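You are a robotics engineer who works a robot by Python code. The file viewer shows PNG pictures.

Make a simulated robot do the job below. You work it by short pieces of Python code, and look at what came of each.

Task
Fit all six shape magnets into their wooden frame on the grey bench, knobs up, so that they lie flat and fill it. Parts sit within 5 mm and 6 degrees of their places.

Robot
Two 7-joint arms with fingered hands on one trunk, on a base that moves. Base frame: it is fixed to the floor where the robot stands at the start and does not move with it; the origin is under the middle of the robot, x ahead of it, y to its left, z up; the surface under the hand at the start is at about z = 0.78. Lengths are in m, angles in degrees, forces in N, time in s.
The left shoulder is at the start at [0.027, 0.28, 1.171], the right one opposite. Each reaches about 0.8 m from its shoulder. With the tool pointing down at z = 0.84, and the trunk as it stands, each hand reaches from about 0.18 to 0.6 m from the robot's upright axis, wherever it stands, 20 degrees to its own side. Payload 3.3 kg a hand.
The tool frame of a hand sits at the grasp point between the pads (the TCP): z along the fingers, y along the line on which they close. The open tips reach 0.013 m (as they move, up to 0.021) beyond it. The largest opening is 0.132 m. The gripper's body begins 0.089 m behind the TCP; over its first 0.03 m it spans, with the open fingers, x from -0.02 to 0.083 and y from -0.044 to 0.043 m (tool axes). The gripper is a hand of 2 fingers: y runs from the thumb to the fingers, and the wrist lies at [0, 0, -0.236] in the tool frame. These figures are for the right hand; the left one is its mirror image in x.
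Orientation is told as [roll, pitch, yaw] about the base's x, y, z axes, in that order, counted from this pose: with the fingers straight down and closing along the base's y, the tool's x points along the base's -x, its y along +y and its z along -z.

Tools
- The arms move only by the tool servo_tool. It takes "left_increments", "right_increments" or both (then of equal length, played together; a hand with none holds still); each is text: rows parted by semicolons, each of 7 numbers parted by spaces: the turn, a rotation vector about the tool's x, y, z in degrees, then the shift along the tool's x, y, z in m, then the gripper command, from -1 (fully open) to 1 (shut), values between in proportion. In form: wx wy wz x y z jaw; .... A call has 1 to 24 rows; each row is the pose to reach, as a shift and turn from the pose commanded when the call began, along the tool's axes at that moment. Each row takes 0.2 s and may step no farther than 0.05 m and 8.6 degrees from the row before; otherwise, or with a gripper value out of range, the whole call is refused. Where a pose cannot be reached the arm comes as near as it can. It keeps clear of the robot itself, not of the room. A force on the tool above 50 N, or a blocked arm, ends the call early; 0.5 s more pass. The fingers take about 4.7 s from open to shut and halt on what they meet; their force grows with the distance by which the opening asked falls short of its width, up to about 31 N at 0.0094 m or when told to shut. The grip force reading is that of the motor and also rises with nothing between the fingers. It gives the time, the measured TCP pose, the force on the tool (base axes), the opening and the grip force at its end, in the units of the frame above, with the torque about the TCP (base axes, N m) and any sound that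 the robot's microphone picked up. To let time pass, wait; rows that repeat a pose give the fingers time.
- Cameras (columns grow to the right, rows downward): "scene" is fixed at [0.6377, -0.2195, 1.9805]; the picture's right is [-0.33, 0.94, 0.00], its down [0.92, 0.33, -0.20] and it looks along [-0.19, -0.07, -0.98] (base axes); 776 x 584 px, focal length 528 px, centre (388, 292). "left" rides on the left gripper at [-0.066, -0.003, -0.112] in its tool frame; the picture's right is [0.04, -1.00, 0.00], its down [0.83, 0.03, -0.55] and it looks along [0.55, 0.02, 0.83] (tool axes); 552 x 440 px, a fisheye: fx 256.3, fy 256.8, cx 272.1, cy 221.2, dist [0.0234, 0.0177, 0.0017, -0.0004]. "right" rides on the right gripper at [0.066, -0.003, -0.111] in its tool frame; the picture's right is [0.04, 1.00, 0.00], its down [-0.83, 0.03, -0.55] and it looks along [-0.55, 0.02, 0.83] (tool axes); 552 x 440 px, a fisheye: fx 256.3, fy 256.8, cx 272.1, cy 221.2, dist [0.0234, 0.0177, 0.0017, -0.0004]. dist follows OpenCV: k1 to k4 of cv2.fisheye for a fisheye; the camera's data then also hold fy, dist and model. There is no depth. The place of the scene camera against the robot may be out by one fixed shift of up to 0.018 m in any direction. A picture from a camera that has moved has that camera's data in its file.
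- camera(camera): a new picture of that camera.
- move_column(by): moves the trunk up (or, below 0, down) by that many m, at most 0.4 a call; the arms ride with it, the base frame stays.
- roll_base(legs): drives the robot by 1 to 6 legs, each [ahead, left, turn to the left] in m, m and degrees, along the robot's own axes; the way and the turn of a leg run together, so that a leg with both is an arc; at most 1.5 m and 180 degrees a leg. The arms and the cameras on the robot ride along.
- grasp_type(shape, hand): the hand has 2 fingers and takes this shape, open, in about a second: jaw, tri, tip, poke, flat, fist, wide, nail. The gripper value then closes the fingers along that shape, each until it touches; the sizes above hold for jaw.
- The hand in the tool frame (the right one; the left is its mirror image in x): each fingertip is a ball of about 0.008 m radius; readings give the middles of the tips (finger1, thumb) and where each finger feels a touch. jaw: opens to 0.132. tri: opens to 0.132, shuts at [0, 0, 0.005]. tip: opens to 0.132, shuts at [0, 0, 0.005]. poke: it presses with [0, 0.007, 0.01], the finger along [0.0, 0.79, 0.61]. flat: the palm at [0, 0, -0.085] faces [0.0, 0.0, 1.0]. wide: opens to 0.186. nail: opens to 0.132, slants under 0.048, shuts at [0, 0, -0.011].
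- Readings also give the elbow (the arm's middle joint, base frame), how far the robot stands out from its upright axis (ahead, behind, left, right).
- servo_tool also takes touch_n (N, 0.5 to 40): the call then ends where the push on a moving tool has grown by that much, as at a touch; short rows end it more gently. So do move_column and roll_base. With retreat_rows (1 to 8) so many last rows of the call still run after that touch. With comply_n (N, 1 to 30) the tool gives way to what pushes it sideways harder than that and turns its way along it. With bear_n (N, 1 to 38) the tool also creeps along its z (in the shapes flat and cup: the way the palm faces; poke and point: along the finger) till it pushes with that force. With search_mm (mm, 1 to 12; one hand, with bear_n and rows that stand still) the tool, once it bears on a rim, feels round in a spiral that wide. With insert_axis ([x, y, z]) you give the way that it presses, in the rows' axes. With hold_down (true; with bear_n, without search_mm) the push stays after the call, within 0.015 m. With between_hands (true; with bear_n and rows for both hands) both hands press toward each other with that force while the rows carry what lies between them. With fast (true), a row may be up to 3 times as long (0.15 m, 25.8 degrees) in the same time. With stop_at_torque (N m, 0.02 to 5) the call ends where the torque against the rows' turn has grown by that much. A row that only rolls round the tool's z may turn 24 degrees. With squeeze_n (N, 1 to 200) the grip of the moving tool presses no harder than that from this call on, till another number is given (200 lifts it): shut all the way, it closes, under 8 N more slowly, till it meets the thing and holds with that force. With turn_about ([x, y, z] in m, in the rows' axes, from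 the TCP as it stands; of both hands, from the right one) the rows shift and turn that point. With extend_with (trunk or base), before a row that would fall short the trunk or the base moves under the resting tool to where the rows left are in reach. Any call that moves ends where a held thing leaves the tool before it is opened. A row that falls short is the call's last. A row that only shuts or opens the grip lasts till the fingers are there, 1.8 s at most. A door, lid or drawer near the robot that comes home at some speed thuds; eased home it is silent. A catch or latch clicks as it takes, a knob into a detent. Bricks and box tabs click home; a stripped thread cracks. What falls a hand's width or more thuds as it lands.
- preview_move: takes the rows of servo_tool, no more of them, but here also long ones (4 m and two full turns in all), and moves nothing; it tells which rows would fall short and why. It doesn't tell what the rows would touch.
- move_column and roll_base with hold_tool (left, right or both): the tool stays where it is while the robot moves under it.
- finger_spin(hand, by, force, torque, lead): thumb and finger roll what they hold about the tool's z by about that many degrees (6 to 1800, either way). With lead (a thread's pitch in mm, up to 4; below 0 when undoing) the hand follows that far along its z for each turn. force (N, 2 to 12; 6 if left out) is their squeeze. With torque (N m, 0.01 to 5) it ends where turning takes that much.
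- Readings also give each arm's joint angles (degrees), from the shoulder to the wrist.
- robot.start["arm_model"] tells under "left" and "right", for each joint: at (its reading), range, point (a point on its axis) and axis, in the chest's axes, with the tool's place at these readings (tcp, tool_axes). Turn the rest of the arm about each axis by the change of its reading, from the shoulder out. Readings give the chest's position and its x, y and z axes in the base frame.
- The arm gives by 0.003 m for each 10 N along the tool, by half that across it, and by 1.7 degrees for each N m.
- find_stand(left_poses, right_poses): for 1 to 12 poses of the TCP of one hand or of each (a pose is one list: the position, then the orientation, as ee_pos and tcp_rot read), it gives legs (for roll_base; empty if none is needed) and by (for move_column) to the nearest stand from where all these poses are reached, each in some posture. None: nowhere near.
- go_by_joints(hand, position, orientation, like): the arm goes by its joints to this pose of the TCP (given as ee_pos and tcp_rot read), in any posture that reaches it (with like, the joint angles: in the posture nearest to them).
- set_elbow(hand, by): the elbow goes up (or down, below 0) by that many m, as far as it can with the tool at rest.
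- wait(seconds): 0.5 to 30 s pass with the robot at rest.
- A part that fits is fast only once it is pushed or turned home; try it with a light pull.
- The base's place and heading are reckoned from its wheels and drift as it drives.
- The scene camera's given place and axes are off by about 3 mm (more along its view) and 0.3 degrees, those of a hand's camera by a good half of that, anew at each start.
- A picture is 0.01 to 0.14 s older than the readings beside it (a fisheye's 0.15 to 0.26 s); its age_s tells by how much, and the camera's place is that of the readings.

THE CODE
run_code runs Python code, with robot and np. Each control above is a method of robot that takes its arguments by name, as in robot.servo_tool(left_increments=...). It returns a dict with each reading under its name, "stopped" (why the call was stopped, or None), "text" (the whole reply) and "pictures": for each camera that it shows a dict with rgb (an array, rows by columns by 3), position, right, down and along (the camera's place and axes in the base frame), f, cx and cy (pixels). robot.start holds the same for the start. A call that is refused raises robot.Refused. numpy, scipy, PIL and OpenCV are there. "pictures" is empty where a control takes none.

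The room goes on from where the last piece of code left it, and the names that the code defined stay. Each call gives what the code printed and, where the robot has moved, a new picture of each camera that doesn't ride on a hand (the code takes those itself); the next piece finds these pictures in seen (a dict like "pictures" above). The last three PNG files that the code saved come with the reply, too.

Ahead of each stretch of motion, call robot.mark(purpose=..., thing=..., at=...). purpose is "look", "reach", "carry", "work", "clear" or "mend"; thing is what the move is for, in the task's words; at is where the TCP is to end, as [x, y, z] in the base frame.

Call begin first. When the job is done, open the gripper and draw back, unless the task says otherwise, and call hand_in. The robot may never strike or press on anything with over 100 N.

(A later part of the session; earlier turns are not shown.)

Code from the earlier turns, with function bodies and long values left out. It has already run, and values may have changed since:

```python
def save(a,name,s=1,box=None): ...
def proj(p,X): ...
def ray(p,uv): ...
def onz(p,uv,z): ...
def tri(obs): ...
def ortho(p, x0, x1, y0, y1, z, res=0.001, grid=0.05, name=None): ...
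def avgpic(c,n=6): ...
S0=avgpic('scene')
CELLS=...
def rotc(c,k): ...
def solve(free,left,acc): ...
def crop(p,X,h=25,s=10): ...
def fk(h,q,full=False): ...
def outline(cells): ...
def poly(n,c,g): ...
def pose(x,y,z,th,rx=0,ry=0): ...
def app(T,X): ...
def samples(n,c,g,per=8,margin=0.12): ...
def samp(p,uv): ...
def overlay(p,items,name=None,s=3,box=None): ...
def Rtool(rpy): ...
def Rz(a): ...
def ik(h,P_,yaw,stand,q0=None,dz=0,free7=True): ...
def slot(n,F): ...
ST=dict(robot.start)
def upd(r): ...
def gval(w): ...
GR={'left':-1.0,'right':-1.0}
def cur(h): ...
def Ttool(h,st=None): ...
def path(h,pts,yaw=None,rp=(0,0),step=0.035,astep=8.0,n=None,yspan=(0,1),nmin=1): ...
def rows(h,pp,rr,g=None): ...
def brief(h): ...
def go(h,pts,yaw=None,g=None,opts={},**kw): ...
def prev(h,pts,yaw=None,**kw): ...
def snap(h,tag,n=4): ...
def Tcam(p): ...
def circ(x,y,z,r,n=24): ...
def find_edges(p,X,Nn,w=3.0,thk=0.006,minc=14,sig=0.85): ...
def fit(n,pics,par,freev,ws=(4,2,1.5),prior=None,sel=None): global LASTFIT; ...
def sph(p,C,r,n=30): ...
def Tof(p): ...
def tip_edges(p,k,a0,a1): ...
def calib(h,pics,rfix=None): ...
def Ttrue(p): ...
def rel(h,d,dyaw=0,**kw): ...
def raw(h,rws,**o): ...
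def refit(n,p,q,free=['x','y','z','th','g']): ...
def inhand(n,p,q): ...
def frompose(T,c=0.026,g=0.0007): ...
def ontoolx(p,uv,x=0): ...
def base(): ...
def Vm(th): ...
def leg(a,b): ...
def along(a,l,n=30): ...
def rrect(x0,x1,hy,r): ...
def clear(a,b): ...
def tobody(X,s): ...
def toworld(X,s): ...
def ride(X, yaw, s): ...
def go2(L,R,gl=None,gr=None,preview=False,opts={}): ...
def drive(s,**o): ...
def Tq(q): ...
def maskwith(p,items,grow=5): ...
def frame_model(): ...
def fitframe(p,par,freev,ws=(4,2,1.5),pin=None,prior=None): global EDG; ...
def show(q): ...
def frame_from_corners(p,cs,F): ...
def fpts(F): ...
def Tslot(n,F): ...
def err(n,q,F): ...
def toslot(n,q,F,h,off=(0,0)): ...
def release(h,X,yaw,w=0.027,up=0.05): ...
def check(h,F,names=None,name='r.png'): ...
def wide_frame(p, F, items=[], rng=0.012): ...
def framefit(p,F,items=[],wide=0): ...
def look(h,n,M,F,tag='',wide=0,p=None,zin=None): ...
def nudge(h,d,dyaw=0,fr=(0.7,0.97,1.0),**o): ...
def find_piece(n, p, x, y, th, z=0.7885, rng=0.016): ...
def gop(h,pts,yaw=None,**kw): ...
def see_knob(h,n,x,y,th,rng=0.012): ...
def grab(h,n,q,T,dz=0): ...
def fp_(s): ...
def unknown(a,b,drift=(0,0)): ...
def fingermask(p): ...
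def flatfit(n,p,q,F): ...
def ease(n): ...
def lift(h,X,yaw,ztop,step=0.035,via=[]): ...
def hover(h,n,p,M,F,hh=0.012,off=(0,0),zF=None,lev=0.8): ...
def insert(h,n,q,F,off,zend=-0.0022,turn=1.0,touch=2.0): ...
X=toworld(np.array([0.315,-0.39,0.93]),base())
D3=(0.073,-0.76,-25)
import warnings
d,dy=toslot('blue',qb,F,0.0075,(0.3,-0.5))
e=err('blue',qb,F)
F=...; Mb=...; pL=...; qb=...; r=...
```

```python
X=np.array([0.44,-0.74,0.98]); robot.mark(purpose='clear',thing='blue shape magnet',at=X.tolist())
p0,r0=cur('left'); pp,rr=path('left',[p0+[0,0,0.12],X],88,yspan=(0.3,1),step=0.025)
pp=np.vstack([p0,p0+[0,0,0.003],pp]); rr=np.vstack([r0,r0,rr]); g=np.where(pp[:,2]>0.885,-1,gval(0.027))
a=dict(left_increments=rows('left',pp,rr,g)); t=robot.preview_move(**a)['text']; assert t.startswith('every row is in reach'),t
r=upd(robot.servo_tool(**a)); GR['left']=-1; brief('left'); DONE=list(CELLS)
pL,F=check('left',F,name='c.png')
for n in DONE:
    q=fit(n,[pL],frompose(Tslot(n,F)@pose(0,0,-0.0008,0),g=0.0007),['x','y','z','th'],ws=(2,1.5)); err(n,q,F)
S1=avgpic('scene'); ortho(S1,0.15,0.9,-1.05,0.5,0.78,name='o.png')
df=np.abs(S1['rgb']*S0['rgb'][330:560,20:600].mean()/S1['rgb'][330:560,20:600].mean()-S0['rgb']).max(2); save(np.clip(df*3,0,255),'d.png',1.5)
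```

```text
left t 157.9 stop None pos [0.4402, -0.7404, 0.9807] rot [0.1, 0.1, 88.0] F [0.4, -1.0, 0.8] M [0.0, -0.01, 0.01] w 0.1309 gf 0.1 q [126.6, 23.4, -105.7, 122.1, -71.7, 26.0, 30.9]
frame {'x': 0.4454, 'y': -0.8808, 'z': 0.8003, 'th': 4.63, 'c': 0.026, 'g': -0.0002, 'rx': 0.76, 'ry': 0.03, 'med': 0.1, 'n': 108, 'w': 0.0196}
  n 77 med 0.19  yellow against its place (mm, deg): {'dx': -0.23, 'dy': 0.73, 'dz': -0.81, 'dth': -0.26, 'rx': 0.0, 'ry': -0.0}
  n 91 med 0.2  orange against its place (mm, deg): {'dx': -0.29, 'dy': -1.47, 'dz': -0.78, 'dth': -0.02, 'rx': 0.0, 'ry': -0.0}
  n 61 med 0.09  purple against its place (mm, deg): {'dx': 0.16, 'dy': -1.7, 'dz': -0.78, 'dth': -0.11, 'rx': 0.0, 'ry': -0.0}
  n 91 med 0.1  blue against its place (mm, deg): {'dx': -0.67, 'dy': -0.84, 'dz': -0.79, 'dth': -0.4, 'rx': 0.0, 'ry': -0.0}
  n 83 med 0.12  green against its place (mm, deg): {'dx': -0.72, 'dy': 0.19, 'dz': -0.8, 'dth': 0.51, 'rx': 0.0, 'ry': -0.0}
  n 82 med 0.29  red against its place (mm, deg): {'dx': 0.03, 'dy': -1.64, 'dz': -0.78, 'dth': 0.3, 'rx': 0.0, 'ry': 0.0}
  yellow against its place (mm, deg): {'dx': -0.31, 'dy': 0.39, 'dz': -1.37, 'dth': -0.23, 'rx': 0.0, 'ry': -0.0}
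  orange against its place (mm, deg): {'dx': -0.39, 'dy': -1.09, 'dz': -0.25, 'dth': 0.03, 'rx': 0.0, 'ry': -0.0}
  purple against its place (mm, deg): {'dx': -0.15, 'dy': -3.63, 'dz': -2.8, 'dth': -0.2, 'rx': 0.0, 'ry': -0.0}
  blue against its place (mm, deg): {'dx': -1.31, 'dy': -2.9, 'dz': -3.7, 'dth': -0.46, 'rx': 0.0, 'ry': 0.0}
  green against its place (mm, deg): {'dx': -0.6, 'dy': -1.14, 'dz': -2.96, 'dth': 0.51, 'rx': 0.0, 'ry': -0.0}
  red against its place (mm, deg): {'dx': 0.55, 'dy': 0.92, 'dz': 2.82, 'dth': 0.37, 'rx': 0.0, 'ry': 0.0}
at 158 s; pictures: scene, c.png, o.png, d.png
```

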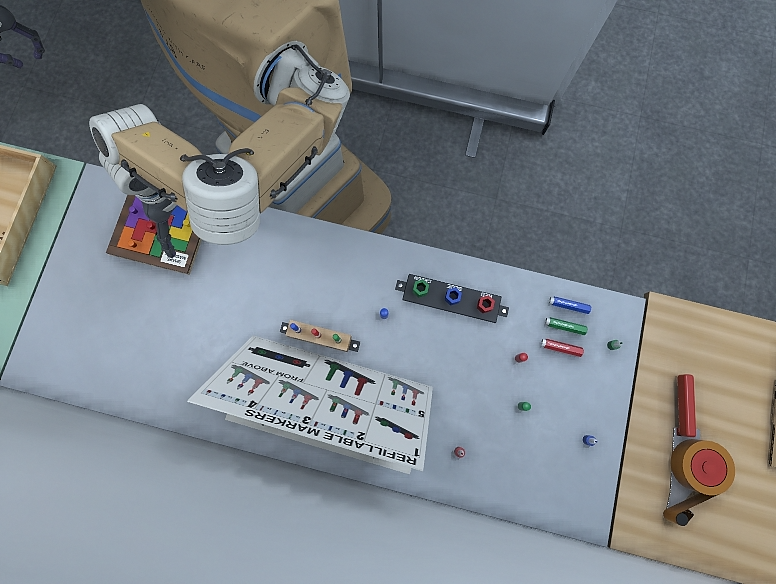

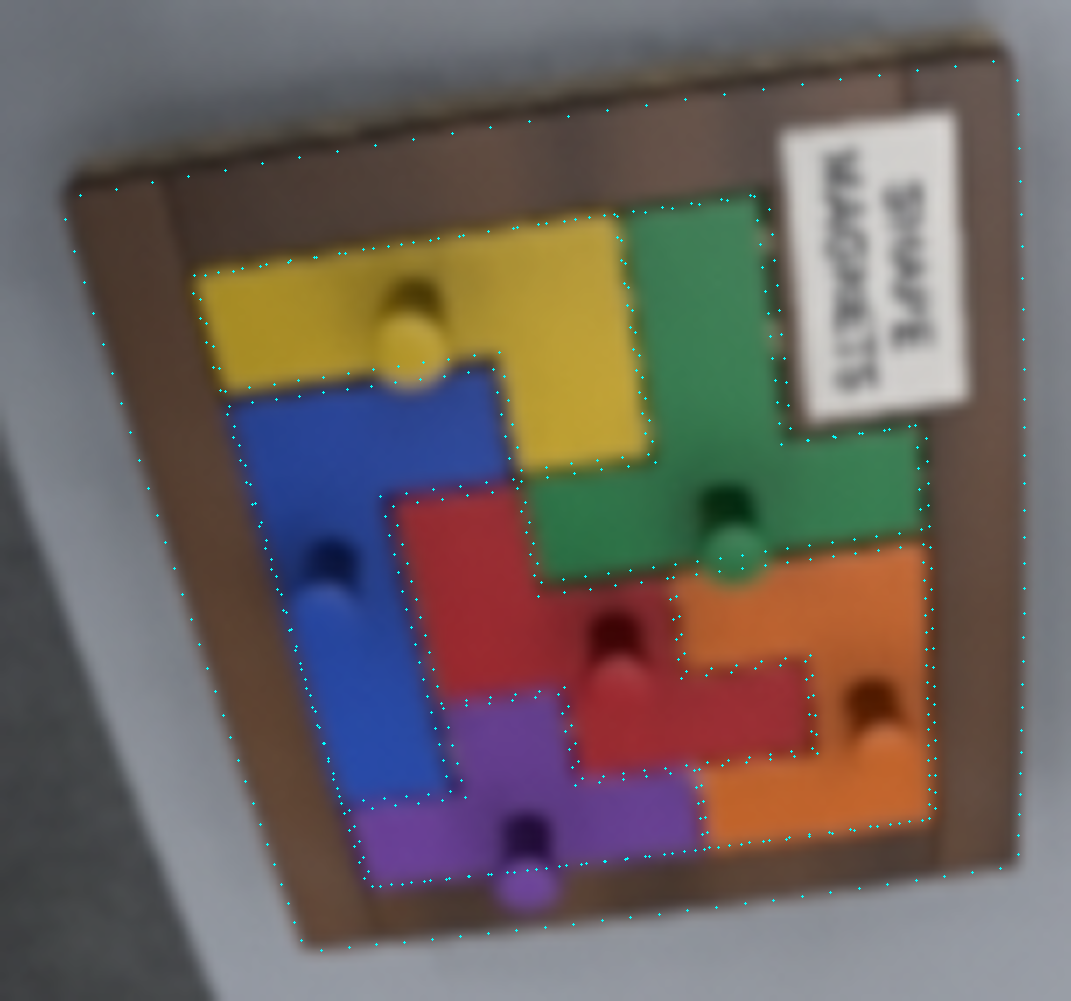

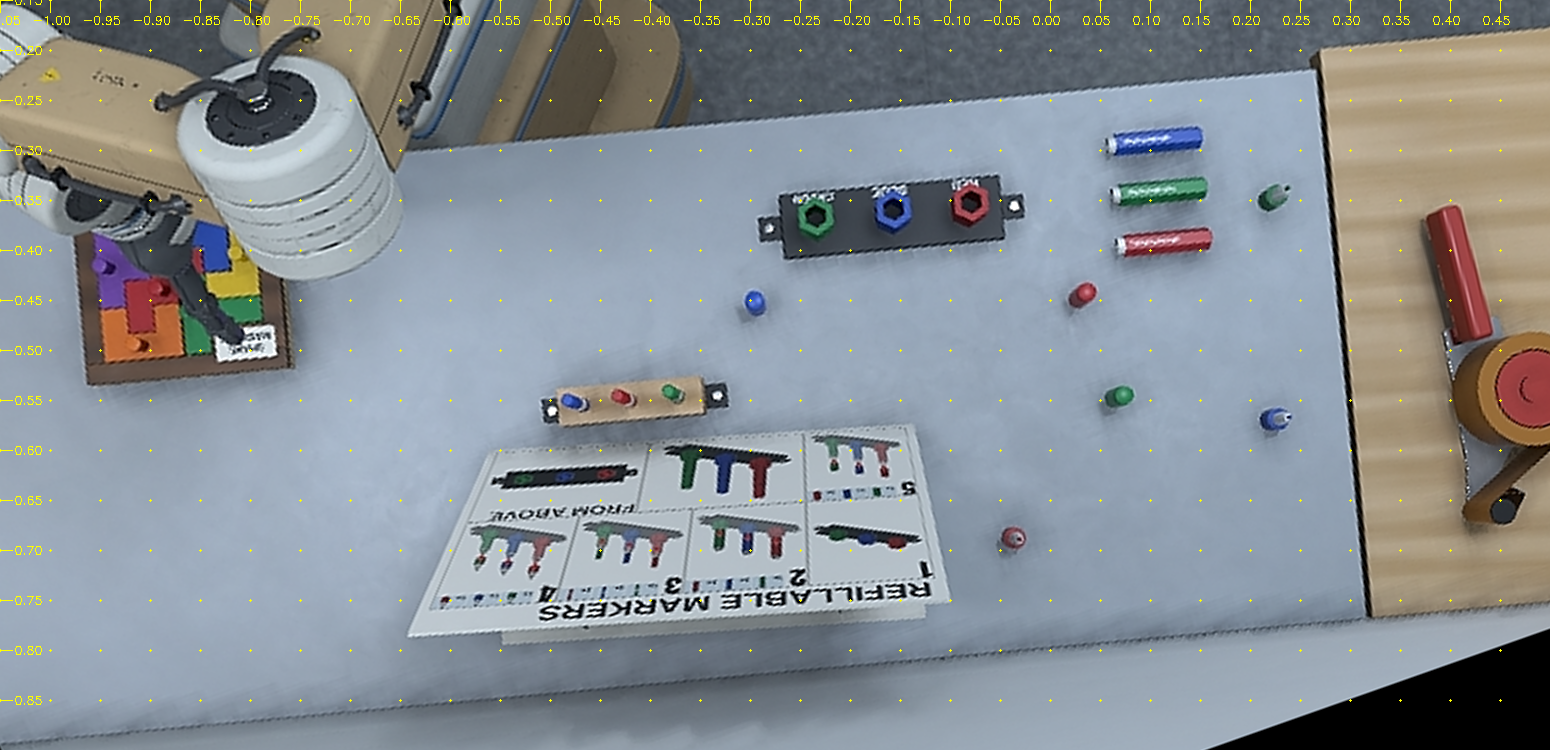

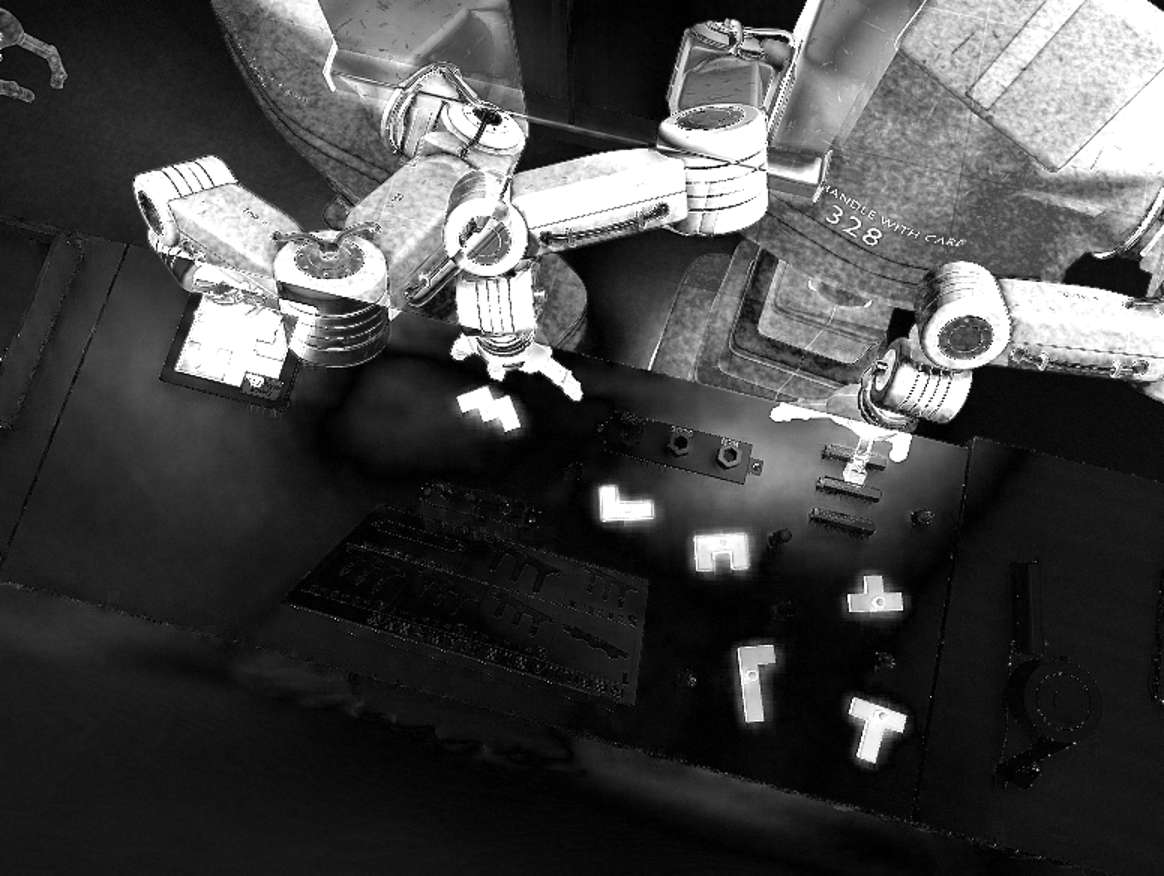

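```python
robot.mark(purpose='clear',thing='shape magnets',at=list(ST['right_ee_pos']))
r=raw('right',[[0,0,0,0,0,0,-1],[0,0,0,0,0,0,-1]])
pL,F=check('left',F,name='c.png')
```

```text
right t 159.2 stop None pos [0.2028, -1.2487, 0.93] rot [0.3, 0.1, 47.0] F [0.2, 0.4, 1.1] M [0.02, 0.02, -0.04] w 0.1297 gf 0.1 q [136.1, -13.8, 131.2, 125.8, 43.6, 20.4, 4.2]
  tips [[-0.0002, 0.0736, 0.0053], [0.0001, -0.0742, 0.0042]] touch None None
frame {'x': 0.4448, 'y': -0.8809, 'z': 0.8008, 'th': 4.55, 'c': 0.026, 'g': -0.0002, 'rx': 0.71, 'ry': 0.14, 'med': 0.09, 'n': 108, 'w': 0.0196}
  n 77 med 0.18  yellow against its place (mm, deg): {'dx': -0.33, 'dy': 0.71, 'dz': -0.81, 'dth': -0.27, 'rx': 0.0, 'ry': 0.0}
  n 90 med 0.2  orange against its place (mm, deg): {'dx': -0.23, 'dy': -1.48, 'dz': -0.78, 'dth': -0.09, 'rx': 0.0, 'ry': -0.0}
  n 62 med 0.09  purple against its place (mm, deg): {'dx': 0.2, 'dy': -1.65, 'dz': -0.78, 'dth': -0.04, 'rx': -0.0, 'ry': -0.0}
  n 92 med 0.1  blue against its place (mm, deg): {'dx': -0.71, 'dy': -0.89, 'dz': -0.79, 'dth': -0.3, 'rx': 0.0, 'ry': -0.0}
  n 83 med 0.19  green against its place (mm, deg): {'dx': -0.76, 'dy': 0.21, 'dz': -0.8, 'dth': 0.64, 'rx': 0.0, 'ry': 0.0}
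  n 86 med 0.28  red against its place (mm, deg): {'dx': 0.15, 'dy': -1.67, 'dz': -0.78, 'dth': 0.54, 'rx': 0.0, 'ry': -0.0}
at 159 s; pictures: scene, c.png
```

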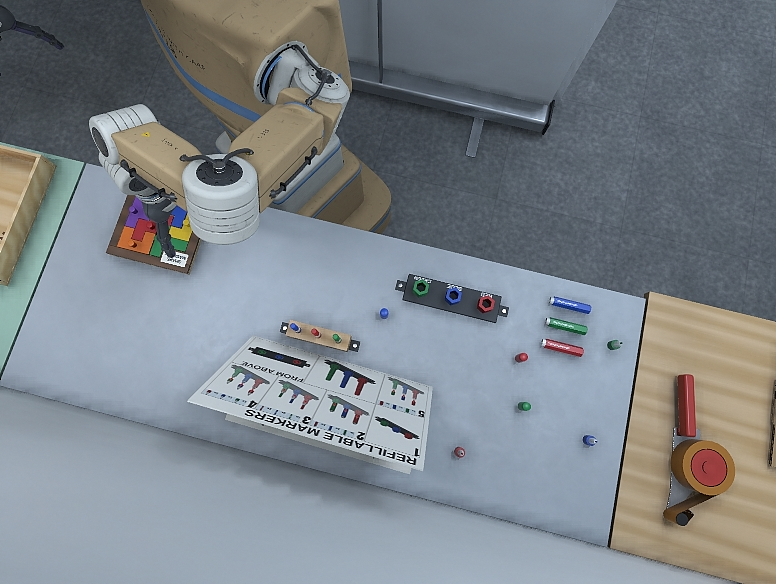

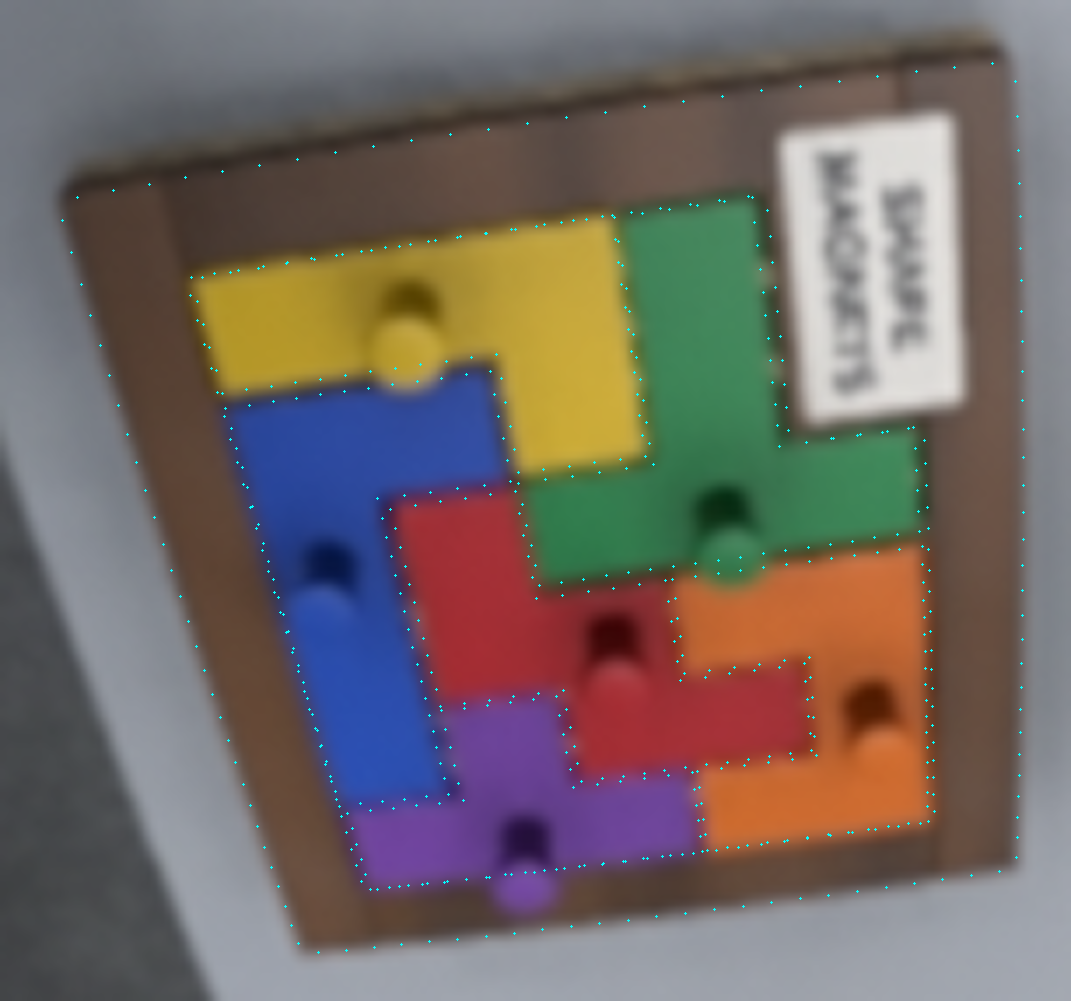

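Request:
hand_in()

```text
Handed in.
```

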